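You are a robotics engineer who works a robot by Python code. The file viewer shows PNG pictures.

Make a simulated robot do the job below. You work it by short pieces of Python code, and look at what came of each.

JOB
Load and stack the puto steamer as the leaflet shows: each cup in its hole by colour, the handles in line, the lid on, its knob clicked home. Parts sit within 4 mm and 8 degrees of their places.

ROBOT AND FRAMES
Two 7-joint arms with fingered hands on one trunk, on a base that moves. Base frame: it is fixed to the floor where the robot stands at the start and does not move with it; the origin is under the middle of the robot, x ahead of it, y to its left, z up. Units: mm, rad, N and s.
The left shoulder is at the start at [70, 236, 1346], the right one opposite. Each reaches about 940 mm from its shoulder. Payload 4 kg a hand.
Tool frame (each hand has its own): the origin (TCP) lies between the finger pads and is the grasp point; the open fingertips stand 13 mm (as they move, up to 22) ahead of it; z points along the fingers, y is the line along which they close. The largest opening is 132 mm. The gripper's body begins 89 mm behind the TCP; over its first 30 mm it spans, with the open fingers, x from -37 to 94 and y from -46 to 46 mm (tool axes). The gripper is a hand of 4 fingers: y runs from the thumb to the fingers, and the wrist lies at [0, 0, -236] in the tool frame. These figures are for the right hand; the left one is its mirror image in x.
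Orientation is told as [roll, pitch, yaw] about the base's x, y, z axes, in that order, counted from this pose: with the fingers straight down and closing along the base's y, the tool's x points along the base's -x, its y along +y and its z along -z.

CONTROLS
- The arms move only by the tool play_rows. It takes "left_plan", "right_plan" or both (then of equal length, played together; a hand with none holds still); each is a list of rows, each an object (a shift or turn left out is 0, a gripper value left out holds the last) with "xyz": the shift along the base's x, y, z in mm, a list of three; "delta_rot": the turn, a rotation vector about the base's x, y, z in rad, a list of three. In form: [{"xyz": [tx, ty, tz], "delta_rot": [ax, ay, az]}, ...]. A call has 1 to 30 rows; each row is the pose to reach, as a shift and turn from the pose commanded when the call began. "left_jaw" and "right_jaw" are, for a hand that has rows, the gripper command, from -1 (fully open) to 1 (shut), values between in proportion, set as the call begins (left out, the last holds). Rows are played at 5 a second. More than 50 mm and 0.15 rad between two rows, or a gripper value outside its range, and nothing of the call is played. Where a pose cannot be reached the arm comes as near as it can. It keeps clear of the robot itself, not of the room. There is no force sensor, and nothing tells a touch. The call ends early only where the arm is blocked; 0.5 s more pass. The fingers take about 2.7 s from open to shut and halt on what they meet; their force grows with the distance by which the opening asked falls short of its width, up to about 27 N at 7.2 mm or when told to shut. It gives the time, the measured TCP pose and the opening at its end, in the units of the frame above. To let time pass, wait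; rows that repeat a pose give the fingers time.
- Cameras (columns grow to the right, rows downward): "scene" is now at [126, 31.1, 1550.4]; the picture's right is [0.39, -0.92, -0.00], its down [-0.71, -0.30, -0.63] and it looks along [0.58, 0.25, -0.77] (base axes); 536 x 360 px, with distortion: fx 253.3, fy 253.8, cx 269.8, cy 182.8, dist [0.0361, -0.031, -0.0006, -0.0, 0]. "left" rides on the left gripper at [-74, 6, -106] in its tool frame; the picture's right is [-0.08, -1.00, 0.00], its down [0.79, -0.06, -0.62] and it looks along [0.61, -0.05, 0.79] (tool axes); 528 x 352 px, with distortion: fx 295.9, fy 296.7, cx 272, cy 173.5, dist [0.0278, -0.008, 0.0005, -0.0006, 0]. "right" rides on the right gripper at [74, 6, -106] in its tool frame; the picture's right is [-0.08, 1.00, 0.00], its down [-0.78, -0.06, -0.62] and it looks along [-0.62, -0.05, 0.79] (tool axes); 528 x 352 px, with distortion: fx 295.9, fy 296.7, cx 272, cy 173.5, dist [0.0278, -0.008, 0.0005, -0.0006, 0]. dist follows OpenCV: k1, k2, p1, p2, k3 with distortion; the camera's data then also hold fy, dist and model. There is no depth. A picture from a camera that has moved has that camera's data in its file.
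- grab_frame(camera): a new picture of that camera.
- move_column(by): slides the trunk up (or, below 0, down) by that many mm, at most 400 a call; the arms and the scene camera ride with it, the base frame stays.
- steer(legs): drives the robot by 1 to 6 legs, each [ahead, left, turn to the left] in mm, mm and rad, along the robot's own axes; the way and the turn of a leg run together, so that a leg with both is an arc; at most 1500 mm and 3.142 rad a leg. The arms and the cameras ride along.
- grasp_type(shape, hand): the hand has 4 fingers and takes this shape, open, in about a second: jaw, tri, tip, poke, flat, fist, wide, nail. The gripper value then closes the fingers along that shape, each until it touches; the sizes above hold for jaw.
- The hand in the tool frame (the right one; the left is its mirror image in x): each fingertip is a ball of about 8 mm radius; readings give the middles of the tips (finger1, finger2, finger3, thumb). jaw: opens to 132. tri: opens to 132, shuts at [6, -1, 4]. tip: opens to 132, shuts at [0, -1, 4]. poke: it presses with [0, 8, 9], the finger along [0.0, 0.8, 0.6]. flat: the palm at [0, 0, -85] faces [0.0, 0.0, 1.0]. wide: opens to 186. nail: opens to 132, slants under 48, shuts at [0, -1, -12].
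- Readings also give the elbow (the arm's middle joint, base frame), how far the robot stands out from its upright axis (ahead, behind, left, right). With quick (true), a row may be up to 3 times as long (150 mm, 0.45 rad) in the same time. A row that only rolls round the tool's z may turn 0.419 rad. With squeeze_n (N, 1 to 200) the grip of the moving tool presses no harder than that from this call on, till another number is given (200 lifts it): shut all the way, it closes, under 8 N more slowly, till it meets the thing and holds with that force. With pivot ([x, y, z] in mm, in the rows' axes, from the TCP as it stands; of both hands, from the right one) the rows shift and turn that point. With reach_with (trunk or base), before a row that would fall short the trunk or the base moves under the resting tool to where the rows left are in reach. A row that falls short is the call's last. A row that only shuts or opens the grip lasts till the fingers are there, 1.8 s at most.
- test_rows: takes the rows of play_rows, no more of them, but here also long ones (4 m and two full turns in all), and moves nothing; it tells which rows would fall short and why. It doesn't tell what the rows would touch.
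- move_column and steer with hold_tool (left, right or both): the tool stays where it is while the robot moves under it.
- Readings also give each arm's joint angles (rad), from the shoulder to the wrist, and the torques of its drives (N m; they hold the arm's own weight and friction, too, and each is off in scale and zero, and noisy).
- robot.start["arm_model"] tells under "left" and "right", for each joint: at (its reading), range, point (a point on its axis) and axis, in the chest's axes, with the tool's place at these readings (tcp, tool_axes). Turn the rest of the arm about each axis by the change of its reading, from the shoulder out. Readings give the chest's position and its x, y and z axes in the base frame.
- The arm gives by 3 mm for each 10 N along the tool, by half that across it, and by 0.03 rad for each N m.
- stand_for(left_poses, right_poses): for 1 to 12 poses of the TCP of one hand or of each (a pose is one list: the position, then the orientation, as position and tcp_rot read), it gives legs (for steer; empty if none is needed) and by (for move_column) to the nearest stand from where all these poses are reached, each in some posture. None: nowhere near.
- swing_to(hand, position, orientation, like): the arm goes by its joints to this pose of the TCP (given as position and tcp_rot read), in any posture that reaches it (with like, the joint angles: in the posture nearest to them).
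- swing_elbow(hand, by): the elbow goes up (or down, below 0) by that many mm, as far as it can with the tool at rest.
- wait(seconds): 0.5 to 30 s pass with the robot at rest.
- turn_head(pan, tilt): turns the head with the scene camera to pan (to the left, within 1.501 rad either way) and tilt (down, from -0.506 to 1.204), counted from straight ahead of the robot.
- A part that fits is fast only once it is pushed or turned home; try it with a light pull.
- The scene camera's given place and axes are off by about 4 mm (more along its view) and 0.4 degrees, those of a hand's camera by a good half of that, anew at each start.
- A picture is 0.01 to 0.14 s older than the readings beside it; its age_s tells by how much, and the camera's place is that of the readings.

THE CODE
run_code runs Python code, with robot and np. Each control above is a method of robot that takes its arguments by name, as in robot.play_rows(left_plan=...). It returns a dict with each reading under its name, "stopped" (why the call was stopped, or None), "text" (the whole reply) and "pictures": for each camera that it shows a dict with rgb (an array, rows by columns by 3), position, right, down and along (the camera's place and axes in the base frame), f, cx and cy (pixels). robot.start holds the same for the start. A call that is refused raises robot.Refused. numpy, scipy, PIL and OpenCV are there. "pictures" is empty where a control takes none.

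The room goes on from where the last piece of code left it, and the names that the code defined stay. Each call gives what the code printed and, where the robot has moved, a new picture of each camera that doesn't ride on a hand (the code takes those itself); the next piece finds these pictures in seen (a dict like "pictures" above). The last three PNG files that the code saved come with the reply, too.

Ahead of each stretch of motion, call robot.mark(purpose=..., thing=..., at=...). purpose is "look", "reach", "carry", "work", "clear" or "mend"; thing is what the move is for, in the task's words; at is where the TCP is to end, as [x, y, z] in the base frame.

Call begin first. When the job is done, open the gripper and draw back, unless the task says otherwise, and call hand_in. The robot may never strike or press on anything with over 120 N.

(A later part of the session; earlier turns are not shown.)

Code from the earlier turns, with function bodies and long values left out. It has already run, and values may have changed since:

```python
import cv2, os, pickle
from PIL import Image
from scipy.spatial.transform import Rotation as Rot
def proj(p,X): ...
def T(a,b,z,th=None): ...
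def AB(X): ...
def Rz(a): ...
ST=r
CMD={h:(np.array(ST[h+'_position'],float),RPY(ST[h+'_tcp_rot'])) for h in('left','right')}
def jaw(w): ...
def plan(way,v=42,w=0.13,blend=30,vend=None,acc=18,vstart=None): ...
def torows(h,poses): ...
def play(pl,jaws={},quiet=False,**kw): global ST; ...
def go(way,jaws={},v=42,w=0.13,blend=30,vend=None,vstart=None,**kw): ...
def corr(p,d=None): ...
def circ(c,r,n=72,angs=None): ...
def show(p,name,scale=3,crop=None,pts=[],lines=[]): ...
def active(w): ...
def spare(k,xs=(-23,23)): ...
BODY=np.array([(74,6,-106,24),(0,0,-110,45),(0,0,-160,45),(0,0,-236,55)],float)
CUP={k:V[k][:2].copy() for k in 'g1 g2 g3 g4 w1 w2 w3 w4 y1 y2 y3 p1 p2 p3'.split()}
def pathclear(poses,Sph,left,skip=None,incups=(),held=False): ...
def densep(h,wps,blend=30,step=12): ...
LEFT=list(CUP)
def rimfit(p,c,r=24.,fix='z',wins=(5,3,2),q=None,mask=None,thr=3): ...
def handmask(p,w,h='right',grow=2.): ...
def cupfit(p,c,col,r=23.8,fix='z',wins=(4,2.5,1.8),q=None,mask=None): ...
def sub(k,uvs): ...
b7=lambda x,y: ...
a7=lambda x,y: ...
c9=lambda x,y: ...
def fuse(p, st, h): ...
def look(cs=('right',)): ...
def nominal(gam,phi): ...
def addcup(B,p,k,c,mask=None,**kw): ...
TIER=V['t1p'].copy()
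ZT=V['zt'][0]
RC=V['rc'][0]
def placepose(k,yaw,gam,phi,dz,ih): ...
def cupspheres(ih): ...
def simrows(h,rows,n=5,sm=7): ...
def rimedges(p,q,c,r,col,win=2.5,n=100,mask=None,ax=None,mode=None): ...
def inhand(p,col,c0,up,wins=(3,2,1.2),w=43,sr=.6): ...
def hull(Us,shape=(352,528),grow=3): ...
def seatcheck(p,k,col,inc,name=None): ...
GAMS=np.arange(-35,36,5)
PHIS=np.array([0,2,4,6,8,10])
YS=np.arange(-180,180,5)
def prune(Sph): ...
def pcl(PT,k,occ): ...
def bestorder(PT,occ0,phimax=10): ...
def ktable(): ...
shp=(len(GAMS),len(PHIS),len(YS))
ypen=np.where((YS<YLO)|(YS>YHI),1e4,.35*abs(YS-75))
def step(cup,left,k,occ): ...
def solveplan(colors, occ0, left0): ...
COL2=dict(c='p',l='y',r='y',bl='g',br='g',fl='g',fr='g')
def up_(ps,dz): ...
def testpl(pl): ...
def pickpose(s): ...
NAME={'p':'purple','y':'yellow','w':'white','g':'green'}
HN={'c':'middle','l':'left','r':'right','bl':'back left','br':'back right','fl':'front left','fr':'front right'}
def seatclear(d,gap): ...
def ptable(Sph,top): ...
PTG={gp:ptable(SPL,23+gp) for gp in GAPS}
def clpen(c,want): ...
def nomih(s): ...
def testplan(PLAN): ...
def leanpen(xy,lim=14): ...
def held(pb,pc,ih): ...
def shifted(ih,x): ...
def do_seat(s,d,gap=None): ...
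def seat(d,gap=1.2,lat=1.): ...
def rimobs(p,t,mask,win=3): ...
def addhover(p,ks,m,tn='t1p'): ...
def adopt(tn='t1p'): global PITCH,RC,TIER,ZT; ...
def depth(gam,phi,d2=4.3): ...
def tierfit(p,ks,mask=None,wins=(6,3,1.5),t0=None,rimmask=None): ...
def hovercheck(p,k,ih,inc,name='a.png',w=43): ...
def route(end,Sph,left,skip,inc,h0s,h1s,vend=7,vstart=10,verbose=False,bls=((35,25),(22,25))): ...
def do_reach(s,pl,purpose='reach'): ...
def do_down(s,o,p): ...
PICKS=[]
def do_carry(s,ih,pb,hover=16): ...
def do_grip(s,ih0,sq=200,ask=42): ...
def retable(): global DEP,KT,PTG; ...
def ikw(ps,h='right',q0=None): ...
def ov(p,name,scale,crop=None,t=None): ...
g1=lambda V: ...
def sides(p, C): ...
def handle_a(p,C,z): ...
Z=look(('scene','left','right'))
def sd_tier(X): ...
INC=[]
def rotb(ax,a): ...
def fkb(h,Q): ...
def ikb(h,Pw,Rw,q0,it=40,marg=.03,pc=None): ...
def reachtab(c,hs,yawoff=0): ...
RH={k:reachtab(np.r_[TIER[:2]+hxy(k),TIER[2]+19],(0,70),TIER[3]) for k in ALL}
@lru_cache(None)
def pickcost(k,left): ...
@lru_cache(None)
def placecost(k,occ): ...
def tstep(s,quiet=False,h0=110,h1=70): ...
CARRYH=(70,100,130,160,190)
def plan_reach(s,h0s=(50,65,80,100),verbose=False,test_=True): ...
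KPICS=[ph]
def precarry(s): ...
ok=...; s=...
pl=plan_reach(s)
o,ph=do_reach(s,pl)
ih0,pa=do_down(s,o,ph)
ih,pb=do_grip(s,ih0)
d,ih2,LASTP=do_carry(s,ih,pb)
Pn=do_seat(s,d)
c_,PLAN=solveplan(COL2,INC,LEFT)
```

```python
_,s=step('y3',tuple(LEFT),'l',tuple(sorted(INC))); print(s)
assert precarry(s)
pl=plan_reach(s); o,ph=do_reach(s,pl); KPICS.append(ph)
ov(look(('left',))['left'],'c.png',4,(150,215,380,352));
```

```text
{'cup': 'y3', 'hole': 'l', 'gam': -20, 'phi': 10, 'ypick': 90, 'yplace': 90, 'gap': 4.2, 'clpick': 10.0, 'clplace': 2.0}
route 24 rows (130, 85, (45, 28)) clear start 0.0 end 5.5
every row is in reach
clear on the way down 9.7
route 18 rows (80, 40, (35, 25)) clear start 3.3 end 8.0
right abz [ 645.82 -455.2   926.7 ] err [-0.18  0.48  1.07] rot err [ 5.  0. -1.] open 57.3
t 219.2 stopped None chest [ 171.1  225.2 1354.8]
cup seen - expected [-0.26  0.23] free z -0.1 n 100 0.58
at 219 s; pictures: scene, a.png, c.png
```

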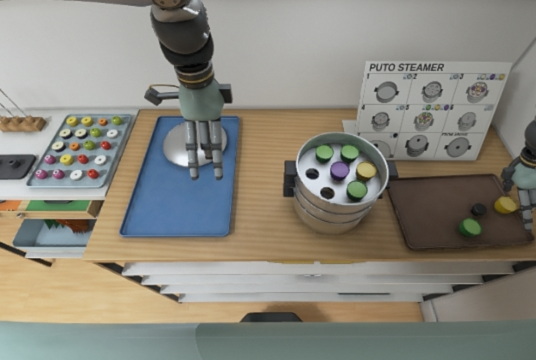

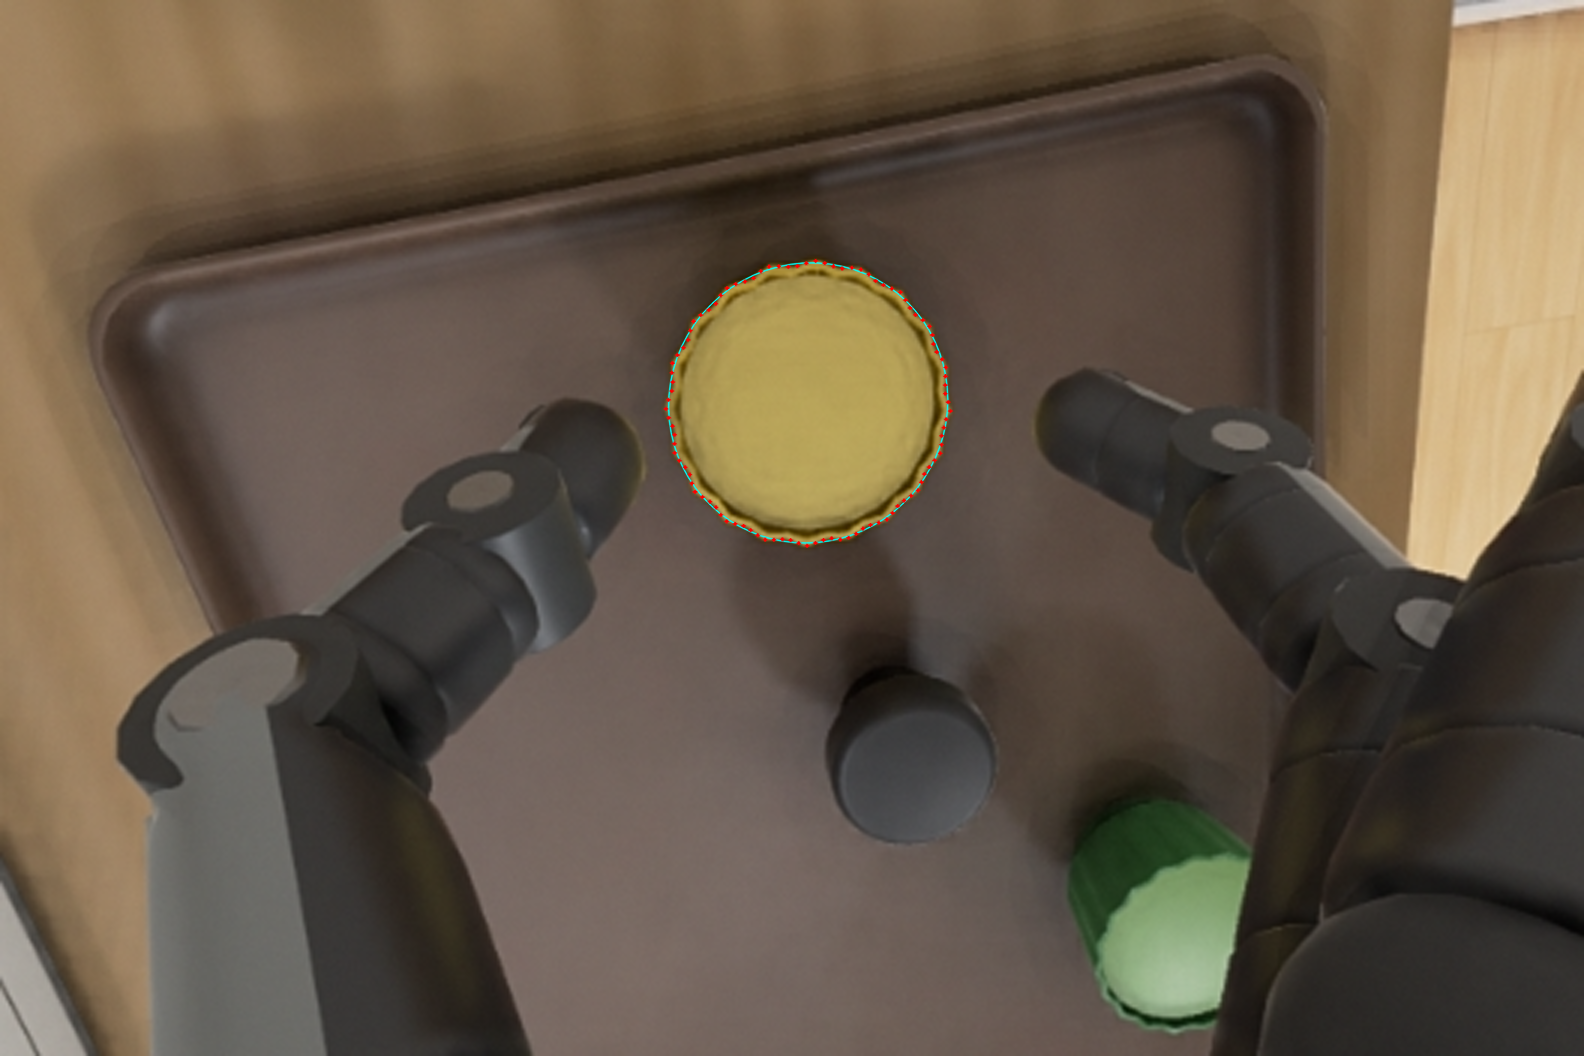

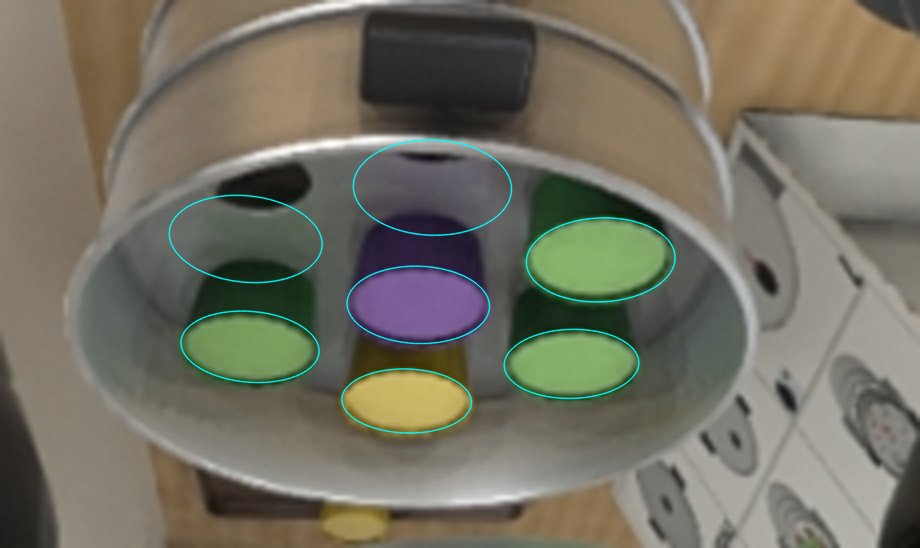

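```python
ih0,pa=do_down(s,o,ph); KPICS.append(pa); ih,pb=do_grip(s,ih0)
d,ih2,LASTP=do_carry(s,ih,pb)
def margins(d,ih2,gaps=(4.2,5.),dys=(-4,-2,0,2,4)):
    p0,R0_=CMD['right']; foot=p0+R0_@(ih2[0]-30*ih2[1])
    for gap in gaps:
      for dyw in dys:
        Rr_=Rz(np.radians(dyw)); ps=(foot+Rr_@(p0-foot)+np.r_[d[:2],d[2]-9+gap]+(LASTP['tcp'][0]-p0),Rr_@R0_)
        print(gap,dyw,[round(float(pathclear([ps],S_,[],None,INC)[0]),1) for S_ in(active(44),active(53),spare(78),spare(84),spare(90),spare(96),spare(102))])
margins(d,ih2)
```

```text
right abz [ 644.74 -456.14  892.4 ] err [-0.97 -0.42 -1.07] rot err [4. 1. 1.] open 57.3
t 220.5 stopped None chest [ 172.49  225.13 1351.5 ]
cup vs pinch: across 0.3 along -0.1 up 0.6 n 160 [0.21 0.03]
right abz [ 645.31 -455.85  892.5 ] err [-0.4  -0.13 -0.97] rot err [4. 1. 1.] open 42.8
t 221.8 stopped None chest [ 172.62  225.18 1351.4 ]
gripped [ 3.26  0.97 -4.53] vs nominal [ 0.42 -0.18 -1.05] tilt [-1.13 -0.26] spare [23.4, 92.1, -2.9] [-23.3, 95.3, -6.0]
route 24 rows (130, 85, (45, 28)) clear start 0.7 end 5.1
right abz [ 674.44  119.25 1043.7 ] err [ 0.81 -0.43 -0.46] rot err [-2.  5. -3.] open 41.9
t 227.9 stopped None chest [ 171.24  227.23 1350.6 ]
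image shift px [ 0.09 -0.35 -0.09  0.03  0.06  0.02] match 0.94
spare [23.5, 98.5, -8.1] [-22.3, 94.8, -4.2]
tier seen dt [0.92 0.6  0.31 0.16] res 0.2 {'fl': 72, 'rim': 85} | hole-foot [ 0.05  1.46 -7.77] tilt [ 1.12 -0.13]
clear at seat (grip, open, spare 78..102) [3.2, 1.8, 0.2, 1.8, 1.2, 4.7, 10.9]
4.2 -4 [5.0, 2.4, 1.6, -0.8, 0.7, 4.8, 11.7]
4.2 -2 [4.1, 3.1, 0.4, 1.0, 1.1, 4.8, 11.2]
4.2 0 [3.2, 1.9, -0.8, 1.7, 1.8, 4.8, 10.9]
4.2 2 [2.1, 0.8, -2.1, 0.4, 2.9, 4.9, 10.9]
4.2 4 [1.1, -0.3, -3.4, -1.0, 2.5, 5.4, 10.9]
5.0 -4 [5.0, 2.4, 1.8, -0.4, 1.5, 5.6, 12.4]
5.0 -2 [4.7, 3.5, 0.6, 1.3, 1.8, 5.6, 12.0]
5.0 0 [3.7, 2.3, -0.7, 1.9, 2.5, 5.6, 11.7]
5.0 2 [2.6, 1.2, -2.0, 0.5, 3.6, 5.7, 11.7]
5.0 4 [1.5, 0.2, -3.4, -0.9, 2.8, 6.1, 11.7]
at 228 s; pictures: scene, a.png
```

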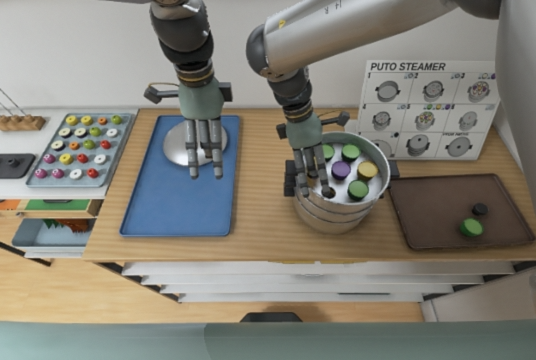

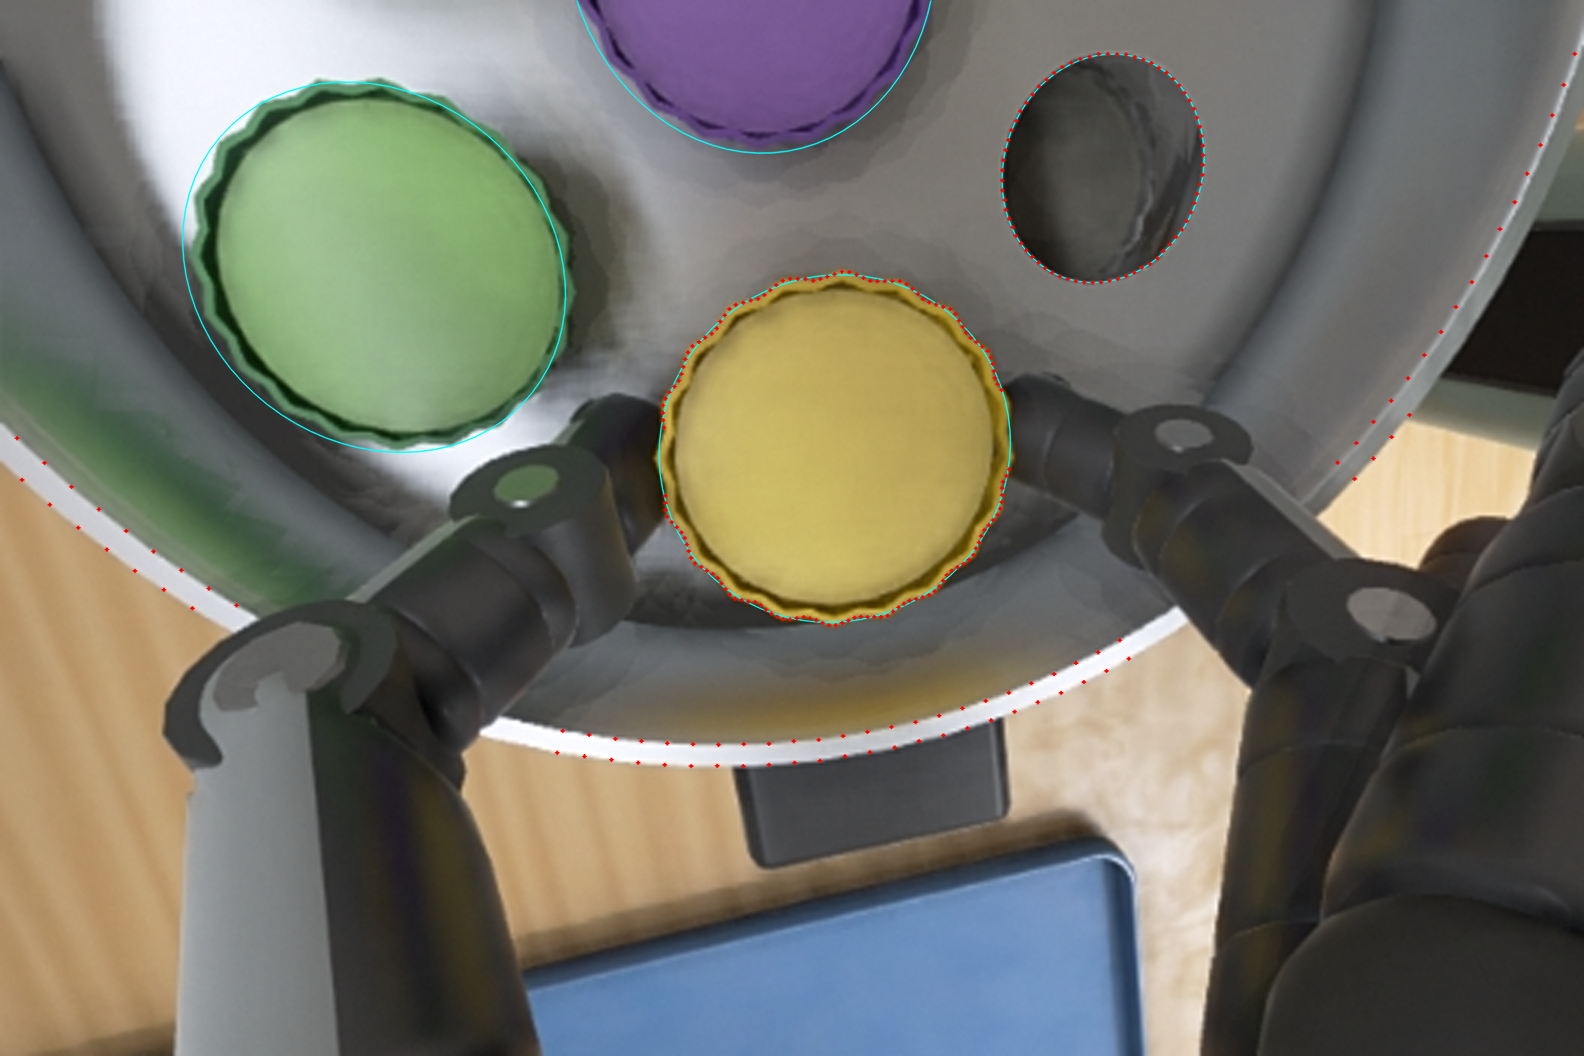

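```python
DYW=0
def seat(d,gap=1.2,lat=1.):
    p0,Rr_=CMD['right']; d=d+.8*(LASTP['tcp'][0]-p0); dl=np.r_[d[:2]*lat,0]; dz=d[2]-9+gap
    foot=p0+Rr_@(ih2[0]-30*ih2[1]); Rd=Rz(np.radians(DYW)); p1=foot+Rd@(p0-foot); R1=Rd@Rr_
    return go({'right':[(p1+dl+[0,0,min(0,d[2]+4)],R1),(p1+dl+[0,0,dz],R1)]},v=7,blend=2,vend=3)
DYW=-1.5; Pn=do_seat(s,d,4.8); DYW=0
ov(Pn['left'],'c.png',4,(150,215,380,352));
```

```text
right abz [ 674.65  118.72 1032.6 ] err [ 0.2  -1.84  0.32] rot err [-4.  5. -1.] open 41.1
t 229.0 stopped None chest [ 171.09  227.4  1350.6 ]
[23.3, 100.1, -10.3] [-23.5, 98.0, -8.2]
right abz [ 674.35  121.49 1032.4 ] err [-0.1   0.92  0.12] rot err [-4.  5. -1.] open 51.9
t 230.5 stopped None chest [ 171.09  227.4  1350.6 ]
at 231 s; pictures: scene, b.png, c.png
```

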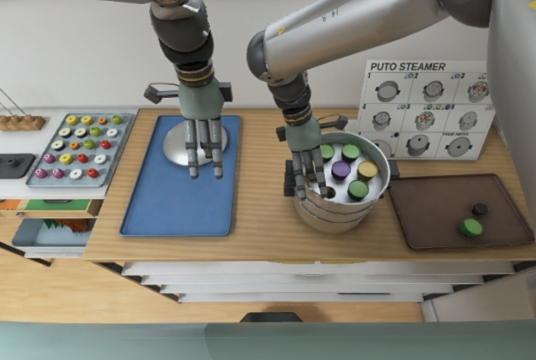

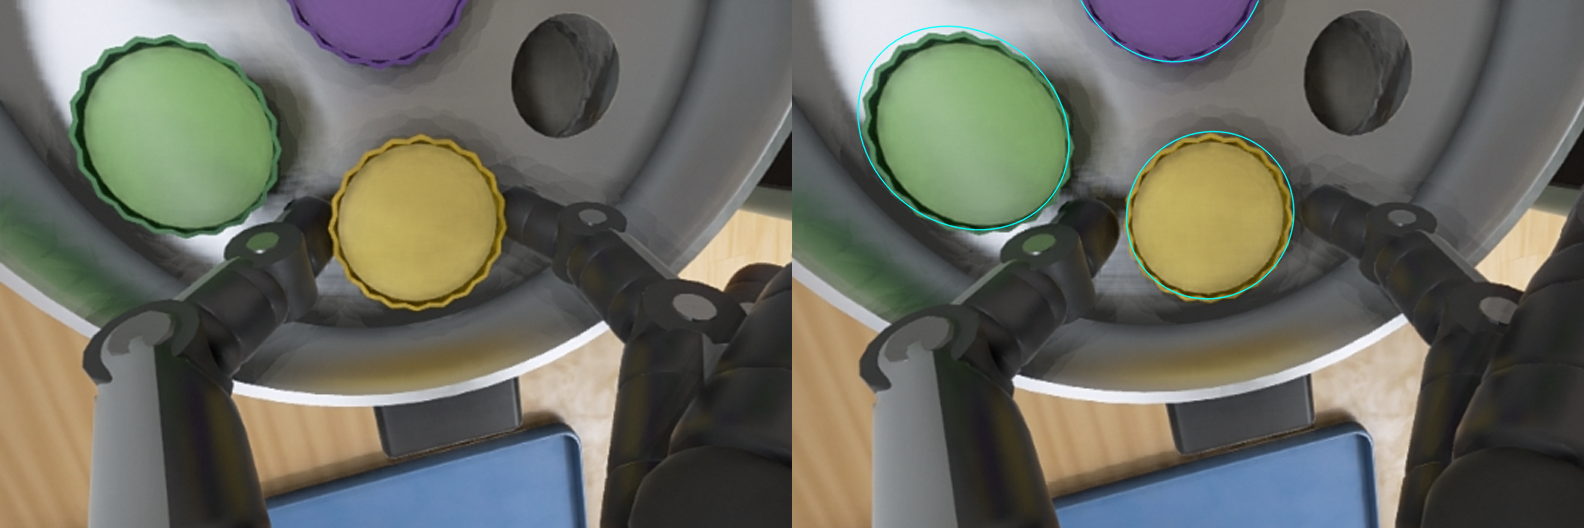

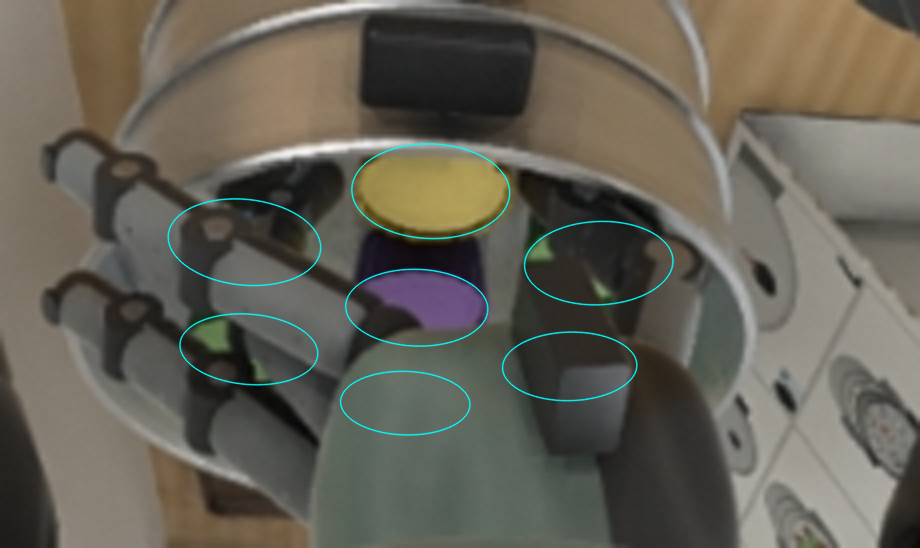

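```python
_,s=step('g3',tuple(LEFT),'fl',tuple(sorted(INC))); print(s)
assert precarry(s)
pl=plan_reach(s)
def do_reach(s,pl,purpose='reach',w=57.5):
    robot.mark(purpose=purpose,thing=NAME[s['cup'][0]]+' cup',at=list(pickpose(s)[0]))
    r=play(pl,{'right':jaw(w)}); p=look()['right']; q=corr(p); k=s['cup']; mk=handmask(p,w,grow=0)
    o=cupfit(p,T(*CUP[k],ZT),k[0],r=RC,fix='zr',wins=(5,3,2,1.5),mask=mk); o2=cupfit(p,o[0],k[0],r=RC,fix='r',wins=(1.5,),mask=mk)
    print('cup seen - expected',AB(o[0])[:2]-CUP[k],'free z',round(o2[0][2]-ZT,1),'n',len(o[2]),o[3].std().round(2))
    show(p,'a.png',3,pts=[o[2]],lines=[proj(q,circ(o[0],RC))]+[proj(q,circ(T(*CUP[j],ZT),RC)) for j in LEFT if j!=k and np.linalg.norm(CUP[j]-CUP[k])<130])
    PICKS.append((s,p,list(LEFT))); return o,p
o,ph=do_reach(s,pl,w=53.5); KPICS.append(ph)
ov(look(('left',))['left'],'c.png',4,(150,215,380,352));
```

```text
{'cup': 'g3', 'hole': 'fl', 'gam': -20, 'phi': 10, 'ypick': 150, 'yplace': 150, 'gap': 4.2, 'clpick': 10.0, 'clplace': 2.0}
route 21 rows (160, 72, (45, 28)) clear start 0.0 end 5.5
right hand would fall short: row 9, 17, 18, 19, 20, 21, 22, 23, 24 (row 9: joint 5 at its end (1 is at the shoulder); short by 19.0 mm and 0.0 rad; another posture of the arm reaches the last pose; with reach_with the robot looks for a place from which the rows are in reach)
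Traceback (most recent call last):
  File "code128", line 3, in <module>
    assert precarry(s)
           ~~~~~~~~^^^
AssertionError
at 231 s; pictures: scene
```

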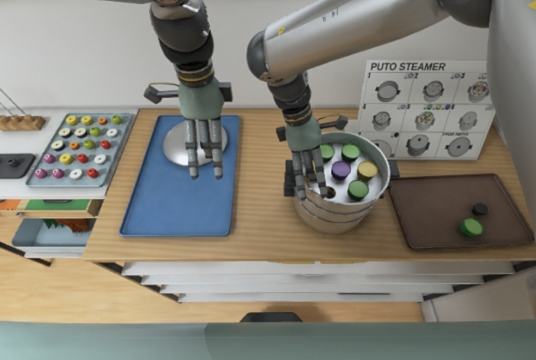

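```python
def tr(rows,h='right',n=500):
    r=robot.test_rows(**{h+'_plan':torows(h,rows)}); t=r['text'].split('\n')[0].replace('with reach_with the robot looks for a place from which the rows are in reach',''); print(t[:n]); return r
pk=pickpose(s); pp=placepose(s['hole'],s['yplace'],s['gam'],s['phi'],0,nomih(s)); c0=CMD['right']
print(ST['right_joint angles'],AB(np.array(ST['right_elbow'])))
for z in(0,30,60,88): r=tr([up_(c0,60),up_(pp,z)])
print(r['text']); print({k:v for k,v in r.items() if k not in('text','pictures')})
Q=np.array(ST['right_joint angles'])[None]
for x in (up_(pp,88),pp,up_(pk,160),pk):
    Q,e=ikb('right',x[0][None],x[1][None],Q,it=25,marg=.03); print('   ',Q[0].round(2),e.round(1))
tstep(s,h0=110,h1=70)
```

```text
[1.995, -0.04, -2.347, 1.491, -1.23, 0.634, -0.164] [ 561.51   27.97 1472.9 ]
every row is in reach
every row is in reach
every row is in reach
every row is in reach
every row is in reach
right fingertips at the last pose, as now bent (base frame): [[525.0, 232.0, 1151.0], [521.0, 296.0, 1117.0], [482.0, 237.0, 1137.0], [533.0, 365.0, 1107.0]]
{'stopped': None, 'every row is in reach': '', 'right fingertips at the last pose, as now bent (base frame)': [[525.0, 232.0, 1151.0], [521.0, 296.0, 1117.0], [482.0, 237.0, 1137.0], [533.0, 365.0, 1107.0]]}
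    [ 2.39  0.11 -2.27  2.17 -1.07  0.31 -0.75] [0.]
    [ 2.19  0.02 -2.37  2.12 -1.02  0.11 -0.69] [0.]
    [ 2.43  1.5  -2.54  2.04 -1.44 -0.39 -2.07] [25.1]
    [ 1.92  1.42 -2.53  1.92 -0.91 -0.54 -2.17] [0.]
g3 fl every row is in reach
at 231 s; pictures: scene
```

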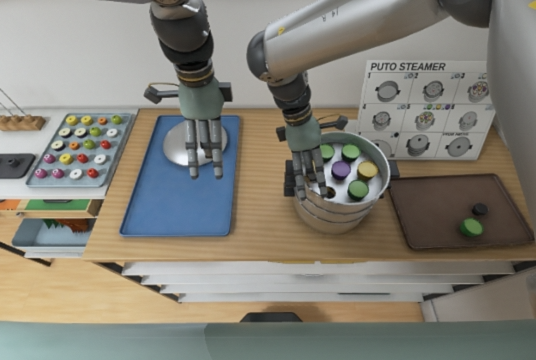

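```python
from scipy.spatial.transform import Slerp
def slerp(R0_,R1_,f): return Slerp([0,1],Rot.from_matrix([R0_,R1_]))([f]).as_matrix()[0]
def chk(pl,st,end,Sph,left,skip,inc):
    vc=lambda ps,S_:pathclear([up_(ps,z) for z in range(0,60,3)],S_,left,skip,inc).min()
    l0=min(vc(st,Sph),8)-.6; l1=min(vc(end,Sph),8)-.6; mm=99
    for sm in(3,10):
        ps=simrows('right',pl['right'],n=3,sm=sm); cl=pathclear(ps,Sph,left,skip,inc); Pp=np.array([p[0] for p in ps])
        d0=np.linalg.norm(Pp-st[0],axis=1); d1=np.linalg.norm(Pp-end[0],axis=1); h0_=np.hypot(*(Pp-st[0])[:,:2].T); h1_=np.hypot(*(Pp-end[0])[:,:2].T)
        need=np.where(d0<d1,np.minimum(l0+h0_*.7,15),np.minimum(l1+h1_*1.2,18)); mm=min(mm,(cl-need).min())
    return mm
def carry_via(s,ih,h0,via,h1):
    st=CMD['right']; end=placepose(s['hole'],s['yplace'],s['gam'],s['phi'],16,ih)
    Sph=np.vstack([active(44),spare(84),spare(90),spare(102),BODY,cupspheres(ih)])
    pl=plan({'right':[up_(st,h0),(T(*via),slerp(st[1],end[1],.35)),up_(end,h1),end]},blend=[30,70,28],vend=5.5,vstart=8)
    return pl,chk(pl,st,end,Sph,[k for k in LEFT if k!=s['cup']],None,INC)
for h0,via,h1 in((60,(600,-190,1070),72),(60,(610,-180,1090),72),(60,(620,-160,1095),72),(60,(620,-160,1095),80),(50,(630,-170,1100),66)):
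    c0=CMD['right']
    try: CMD['right']=pk; pl,m=carry_via(s,nomih(s),h0,via,h1)
    finally: CMD['right']=c0
    print(h0,via,h1,len(pl['right']),round(m,1)); tr([up_(c0,60),up_(pk,100),pk]+pl['right'])
```

```text
60 (600, -190, 1070) 72 20 -1.8
every row is in reach
60 (610, -180, 1090) 72 20 0.6
every row is in reach
60 (620, -160, 1095) 72 20 0.6
every row is in reach
60 (620, -160, 1095) 80 20 0.6
every row is in reach
50 (630, -170, 1100) 66 20 0.6
every row is in reach
at 231 s; pictures: scene
```

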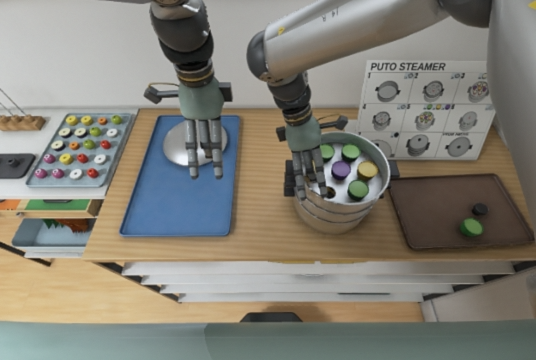

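```python
pl=plan_reach(s)
def do_reach(s,pl,purpose='reach',w=57.5):
    robot.mark(purpose=purpose,thing=NAME[s['cup'][0]]+' cup',at=list(pickpose(s)[0]))
    r=play(pl,{'right':jaw(w)}); p=look()['right']; q=corr(p); k=s['cup']; mk=handmask(p,w,grow=0)
    o=cupfit(p,T(*CUP[k],ZT),k[0],r=RC,fix='zr',wins=(5,3,2,1.5),mask=mk); o2=cupfit(p,o[0],k[0],r=RC,fix='r',wins=(1.5,),mask=mk)
    print('cup seen - expected',AB(o[0])[:2]-CUP[k],'free z',round(o2[0][2]-ZT,1),'n',len(o[2]),o[3].std().round(2))
    show(p,'a.png',3,pts=[o[2]],lines=[proj(q,circ(o[0],RC))]+[proj(q,circ(T(*CUP[j],ZT),RC)) for j in LEFT if j!=k and np.linalg.norm(CUP[j]-CUP[k])<130])
    PICKS.append((s,p,list(LEFT))); return o,p
o,ph=do_reach(s,pl,w=53.5); KPICS.append(ph)
ov(look(('left',))['left'],'c.png',4,(150,215,380,352));
```

```text
clear on the way down 9.7
route 19 rows (100, 100, (35, 25)) clear start 2.4 end 8.0
right abz [ 575.02 -322.39  926.1 ] err [ 0.44 -0.24  0.47] rot err [-0. -1. -4.] open 52.0
t 235.3 stopped None chest [ 169.88  224.44 1350.6 ]
cup seen - expected [-0.56  0.04] free z -0.7 n 100 0.57
at 235 s; pictures: scene, a.png, c.png
```

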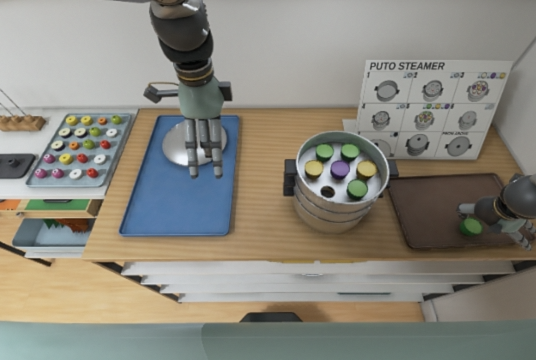

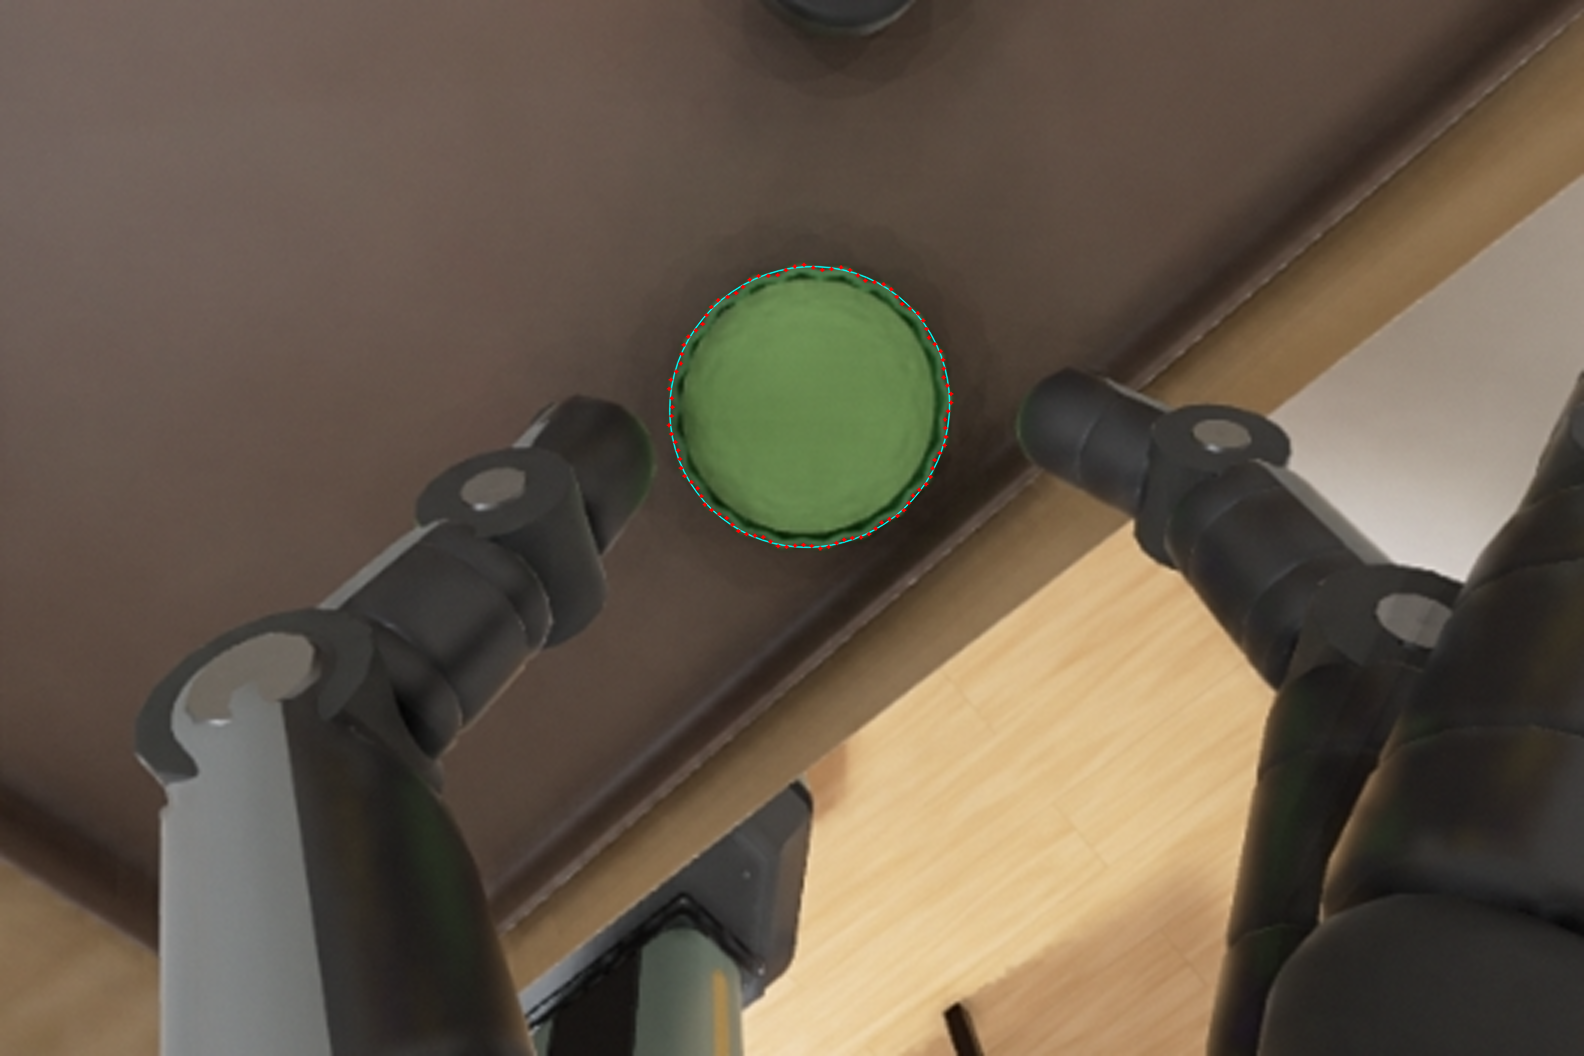

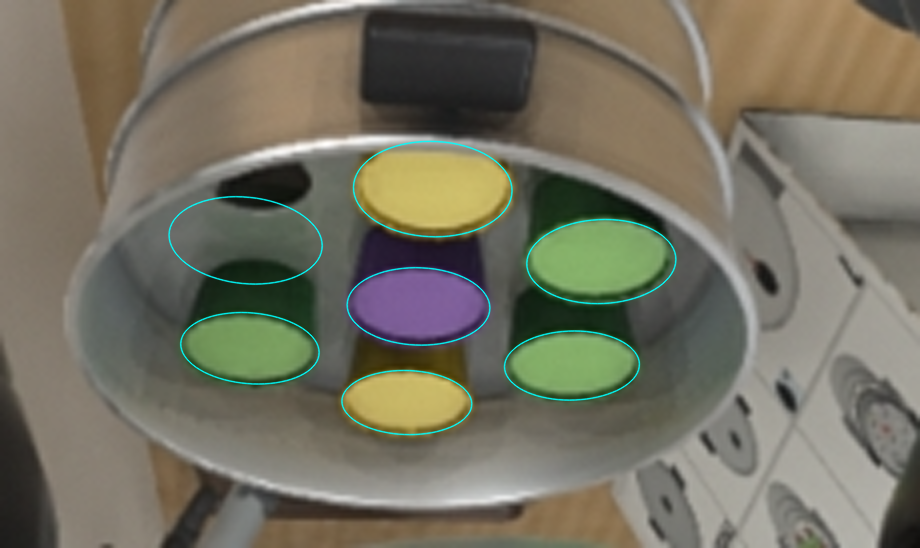

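```python
def do_down(s,o,p):
    assert len(o[2])>55 and np.linalg.norm(AB(o[0])[:2]-CUP[s['cup']])<5
    CUP[s['cup']]=AB(o[0])[:2]; tp=pickpose(s); off=.3*(CMD['right'][0]-p['tcp'][0]); tp=(tp[0]+off,tp[1])
    r=go({'right':[up_(tp,20),tp]},{'right':jaw(57.5)},v=13,blend=4,vend=5,vstart=14); p=look()['right']; c0,up=nominal(s['gam'],s['phi'])
    ih=inhand(p,s['cup'][0],c0,up,wins=(4,2.5,1.5),w=57,sr=.3); dd=ih[0]-c0; ex=np.cross([0,1,0],up); ex/=np.linalg.norm(ex)
    print('cup vs pinch: across %.1f along %.1f up %.1f'%(dd@ex,dd[1],dd@up),'n',ih[3],ih[2])
    assert ih[3]>120 and abs(dd).max()<3.5
    return ih,p
ih0,pa=do_down(s,o,ph); ih,pb=do_grip(s,ih0)
pl,m=carry_via(s,ih,60,(620,-160,1095),74); print(len(pl['right']),m); assert m>=0 and testpl(pl)
robot.mark(purpose='carry',thing='green cup into the '+HN[s['hole']]+' hole',at=list(placepose(s['hole'],s['yplace'],s['gam'],s['phi'],0,ih)[0]))
r=play(pl); LEFT.remove(s['cup']); LASTP=p=look()['right']
x=held(pb,p,ih); ih2=shifted(ih,x); print('spare',r['right_fingertips'][0],r['right_fingertips'][2])
d,t=hovercheck(p,s['hole'],ih2,INC)
T_=TIER.copy(); TIER=t.copy()
try: margins(d,ih2)
finally: TIER=T_
```

```text
right abz [ 573.87 -322.75  892.9 ] err [-0.32 -0.5  -0.75] rot err [-0. -1. -4.] open 55.6
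t 236.6 stopped None chest [ 171.67  226.48 1349.9 ]
cup vs pinch: across -0.4 along 0.3 up 0.1 n 160 [-0.22 -0.06]
right abz [ 573.87 -322.75  893.  ] err [-0.32 -0.5  -0.65] rot err [-0. -1. -5.] open 44.1
t 237.7 stopped None chest [ 171.54  226.43 1349.9 ]
gripped [ 3.5   1.42 -3.59] vs nominal [ 0.66  0.26 -0.11] tilt [-0.78 -0.1 ] spare [23.0, 99.8, -10.1] [-23.1, 100.6, -9.8]
20 0.5999999999998487
right abz [ 613.77   88.85 1045.5 ] err [-0.61  0.25  0.63] rot err [-1.  1. -2.] open 42.7
t 243.0 stopped None chest [ 172.17  226.37 1350.8 ]
image shift px [-0.21 -0.09  0.5   0.    0.13  0.32] match 0.94
spare [23.1, 95.2, -5.9] [-22.9, 95.4, -5.6]
tier seen dt [-0.67  0.98  0.63  0.  ] res 0.18 {'rim': 92} | hole-foot [-0.22  0.3  -8.02] tilt [0.74 0.73]
4.2 -4 [4.9, 2.2, 1.6, -0.7, 1.1, 5.2, 12.1]
4.2 -2 [4.7, 3.6, 0.4, 1.1, 1.4, 5.2, 11.6]
4.2 0 [3.8, 2.4, -0.8, 1.8, 2.1, 5.2, 11.3]
4.2 2 [2.6, 1.3, -2.0, 0.5, 3.2, 5.3, 11.2]
4.2 4 [1.6, 0.2, -3.4, -0.9, 2.7, 5.7, 11.2]
5.0 -4 [5.0, 2.3, 1.8, -0.3, 1.9, 6.0, 12.8]
5.0 -2 [5.3, 3.5, 0.5, 1.4, 2.2, 6.0, 12.4]
5.0 0 [4.2, 2.9, -0.7, 1.9, 2.8, 6.0, 12.1]
5.0 2 [3.1, 1.8, -2.0, 0.6, 3.8, 6.1, 12.0]
5.0 4 [2.1, 0.7, -3.4, -0.8, 3.0, 6.4, 12.0]
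at 243 s; pictures: scene, a.png
```

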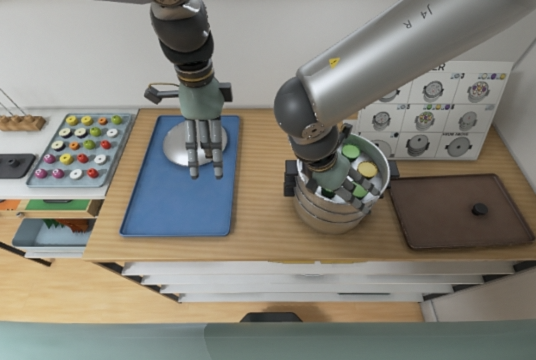

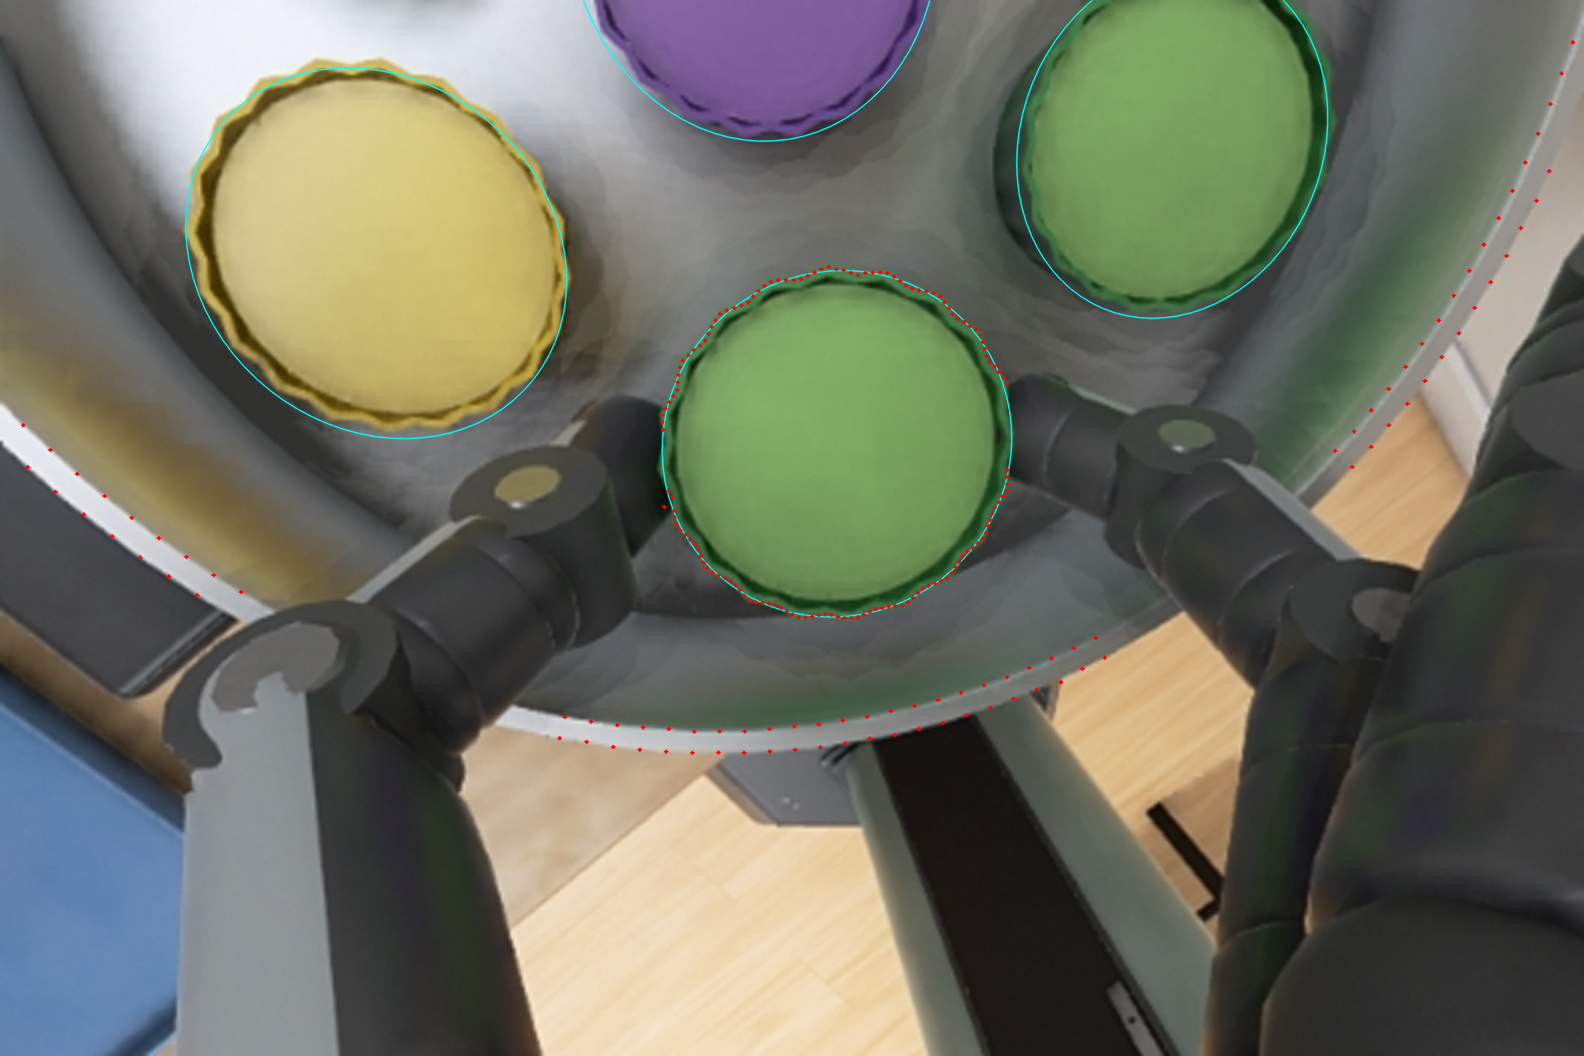

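```python
DYW=-1.; Pn=do_seat(s,d+T(.4,-.3,0),4.7); DYW=0
ov(Pn['left'],'c.png',4,(150,215,380,352));
```

```text
right abz [ 613.58   90.14 1033.2 ] err [-0.65  0.99  0.11] rot err [-2.  3. -2.] open 42.7
t 243.9 stopped None chest [ 172.17  226.37 1350.8 ]
[23.1, 95.2, -5.9] [-22.9, 95.4, -5.6]
right abz [ 613.66   90.32 1033.4 ] err [-0.57  1.17  0.31] rot err [-1.  2. -1.] open 52.6
t 245.4 stopped None chest [ 172.21  226.46 1350.8 ]
at 245 s; pictures: scene, b.png, c.png
```

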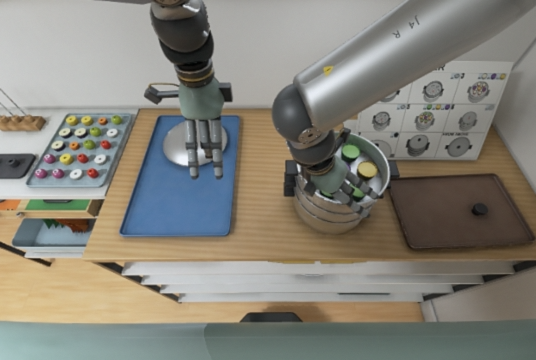

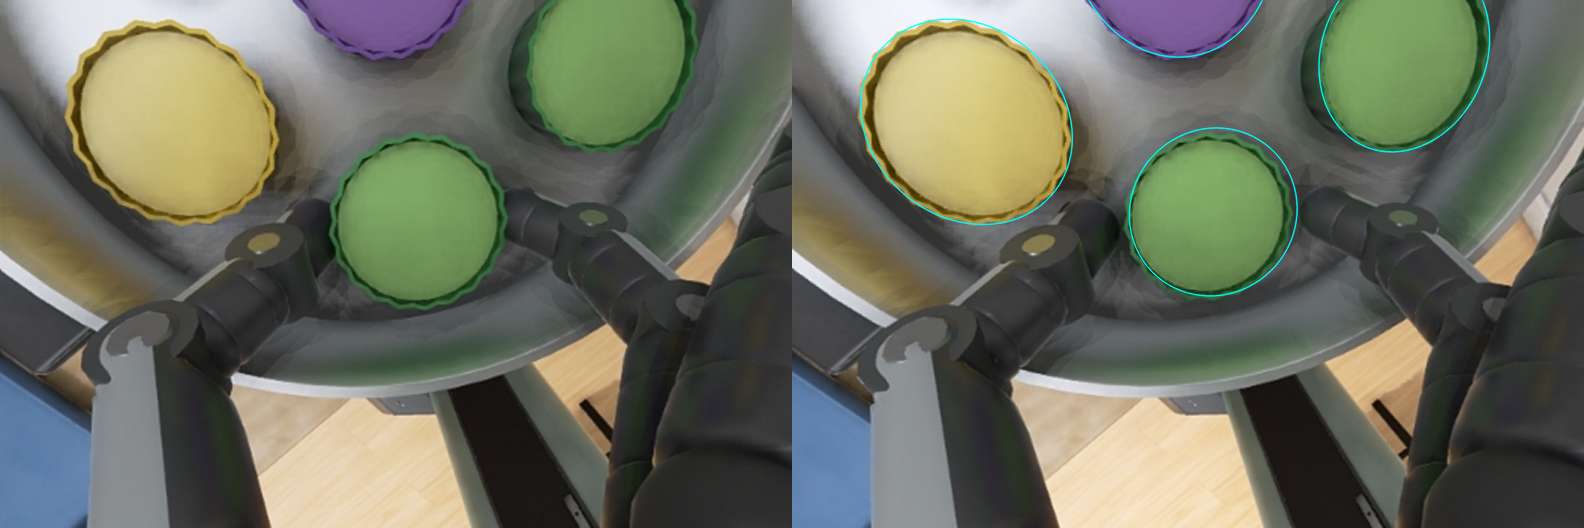

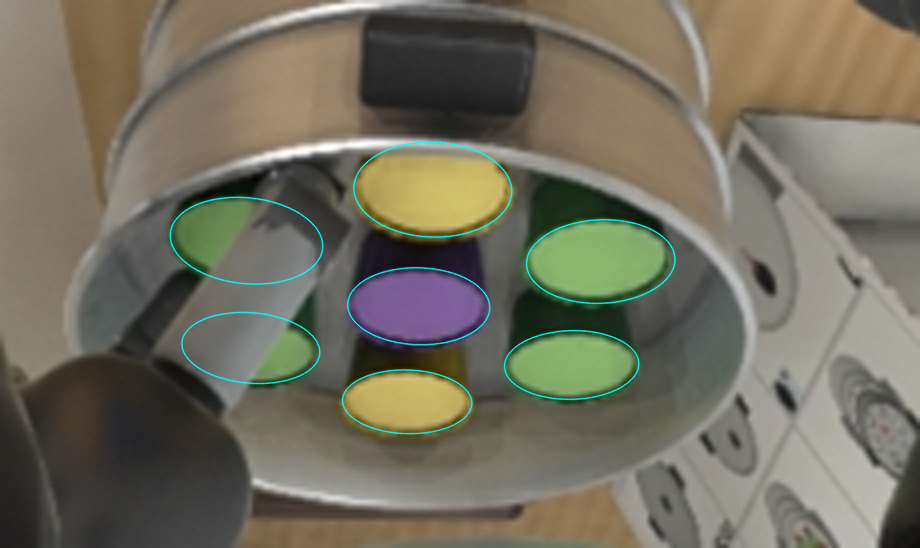

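```python
allp=[]
def collect(n,v,depth=0):
    if isinstance(v,dict):
        if 'rgb' in v: allp.append((n,v))
        elif depth<2:
            for k,x in v.items(): collect(n+'.'+str(k),x,depth+1)
for n,v in list(globals().items()):
    if n not in('allp','B','V','LOG'): collect(n,v)
stud=T(903.9,495.8,917); rows=[]
for n,p in allp:
    try: q=corr(p) if 'cam' in p else p
    except Exception: q=p
    v=stud-np.array(q['position']); 
    if v@np.array(q['along'])>50:
        uv=proj(q,stud[None])[0]
        if 0<uv[0]<528 and 0<uv[1]<352: rows.append((round(np.linalg.norm(v)),n,uv.round(),AB(np.array(q['position'])).round(),round(np.degrees(np.arcsin(-v[2]/np.linalg.norm(v))))))
for r_ in sorted(rows,key=lambda x:x[0])[:30]: print(r_)
```

```text
(333, 'qR6', array([ 11., 261.]), array([ 675.,  305., 1066.]), 26)
(336, 'P5.right', array([ 12., 262.]), array([ 674.,  303., 1067.]), 27)
(336, 'P6.right', array([ 12., 262.]), array([ 674.,  303., 1067.]), 27)
(339, 'P20.right', array([ 19., 251.]), array([ 674.,  304., 1077.]), 28)
(349, 'P5.left', array([520., 269.]), array([ 671.,  705., 1071.]), 26)
(349, 'P6.left', array([521., 269.]), array([ 671.,  705., 1070.]), 26)
(351, 'qL6', array([516., 269.]), array([ 670.,  707., 1072.]), 26)
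(355, 'P20.left', array([511., 260.]), array([ 669.,  706., 1081.]), 28)
(356, 'P7.right', array([ 41., 222.]), array([ 673.,  304., 1109.]), 33)
(370, 'P7.left', array([492., 231.]), array([ 670.,  705., 1113.]), 32)
(374, 'qR', array([ 64., 197.]), array([ 675.,  304., 1142.]), 37)
(377, 'P4.right', array([ 65., 199.]), array([ 674.,  301., 1144.]), 37)
(377, 'R4', array([ 65., 199.]), array([ 674.,  301., 1144.]), 37)
(391, 'P4.left', array([472., 208.]), array([ 670.,  708., 1148.]), 36)
(391, 'L4', array([472., 208.]), array([ 670.,  708., 1148.]), 36)
(394, 'qL', array([469., 208.]), array([ 669.,  710., 1150.]), 36)
(595, 'p2', array([441., 337.]), array([ 620.,    1., 1084.]), 16)
(689, 'P.left', array([437., 284.]), array([ 555.,   27., 1281.]), 32)
(689, 'L', array([437., 284.]), array([ 555.,   27., 1281.]), 32)
(901, 'Pc.right', array([289., 274.]), array([ 559., -312., 1119.]), 13)
(914, 'P4.scene', array([192., 131.]), array([ 295.,  230., 1544.]), 43)
(914, 'S4', array([192., 131.]), array([ 295.,  230., 1544.]), 43)
(914, 'P8.scene', array([191., 131.]), array([ 296.,  225., 1543.]), 43)
(914, 'qS', array([191., 133.]), array([ 298.,  225., 1546.]), 43)
(914, 'Pd.scene', array([191., 131.]), array([ 296.,  227., 1544.]), 43)
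(915, 'P2.scene', array([191., 131.]), array([ 295.,  227., 1545.]), 43)
(915, 'S2', array([191., 131.]), array([ 295.,  227., 1545.]), 43)
(915, 'P3.scene', array([191., 131.]), array([ 295.,  227., 1545.]), 43)
(915, 'S3', array([191., 131.]), array([ 295.,  227., 1545.]), 43)
(915, 'P5.scene', array([192., 131.]), array([ 296.,  230., 1546.]), 43)
at 245 s; pictures: none, as the robot has not moved
```

```python
D=dict(allp)
def cr(p,c,w,h,sc):
    im=p['rgb']; x0=int(np.clip(c[0]-w//2,0,im.shape[1]-w)); y0=int(np.clip(c[1]-h//2,0,im.shape[0]-h))
    return cv2.resize(im[y0:y0+h,x0:x0+w],None,fx=sc,fy=sc,interpolation=cv2.INTER_CUBIC)
ims=[]
for n in('P5.right','P7.right','P4.right','P20.left','P7.left','P4.left'):
    p=D[n]; uv=proj(corr(p),stud[None])[0]; ims.append(cr(p,uv,40,40,10))
Image.fromarray(np.vstack([np.hstack(ims[:3]),np.hstack(ims[3:])])).save('a.png')
Image.fromarray(np.vstack([np.hstack([cr(D['P4.right'],(0,200),220,220,3),cr(D['P4.left'],(528,200),220,220,3)]),np.hstack([cr(D['P5.right'],(0,240),220,220,3),cr(D['P5.left'],(528,240),220,220,3)])])).save('b.png')
Image.fromarray(np.hstack([cr(Z['scene'],(192,143),90,80,8),cr(D['P.left'],(437,284),180,160,4)])).save('c.png')
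```

```text
at 245 s; pictures: a.png, b.png, c.png
```

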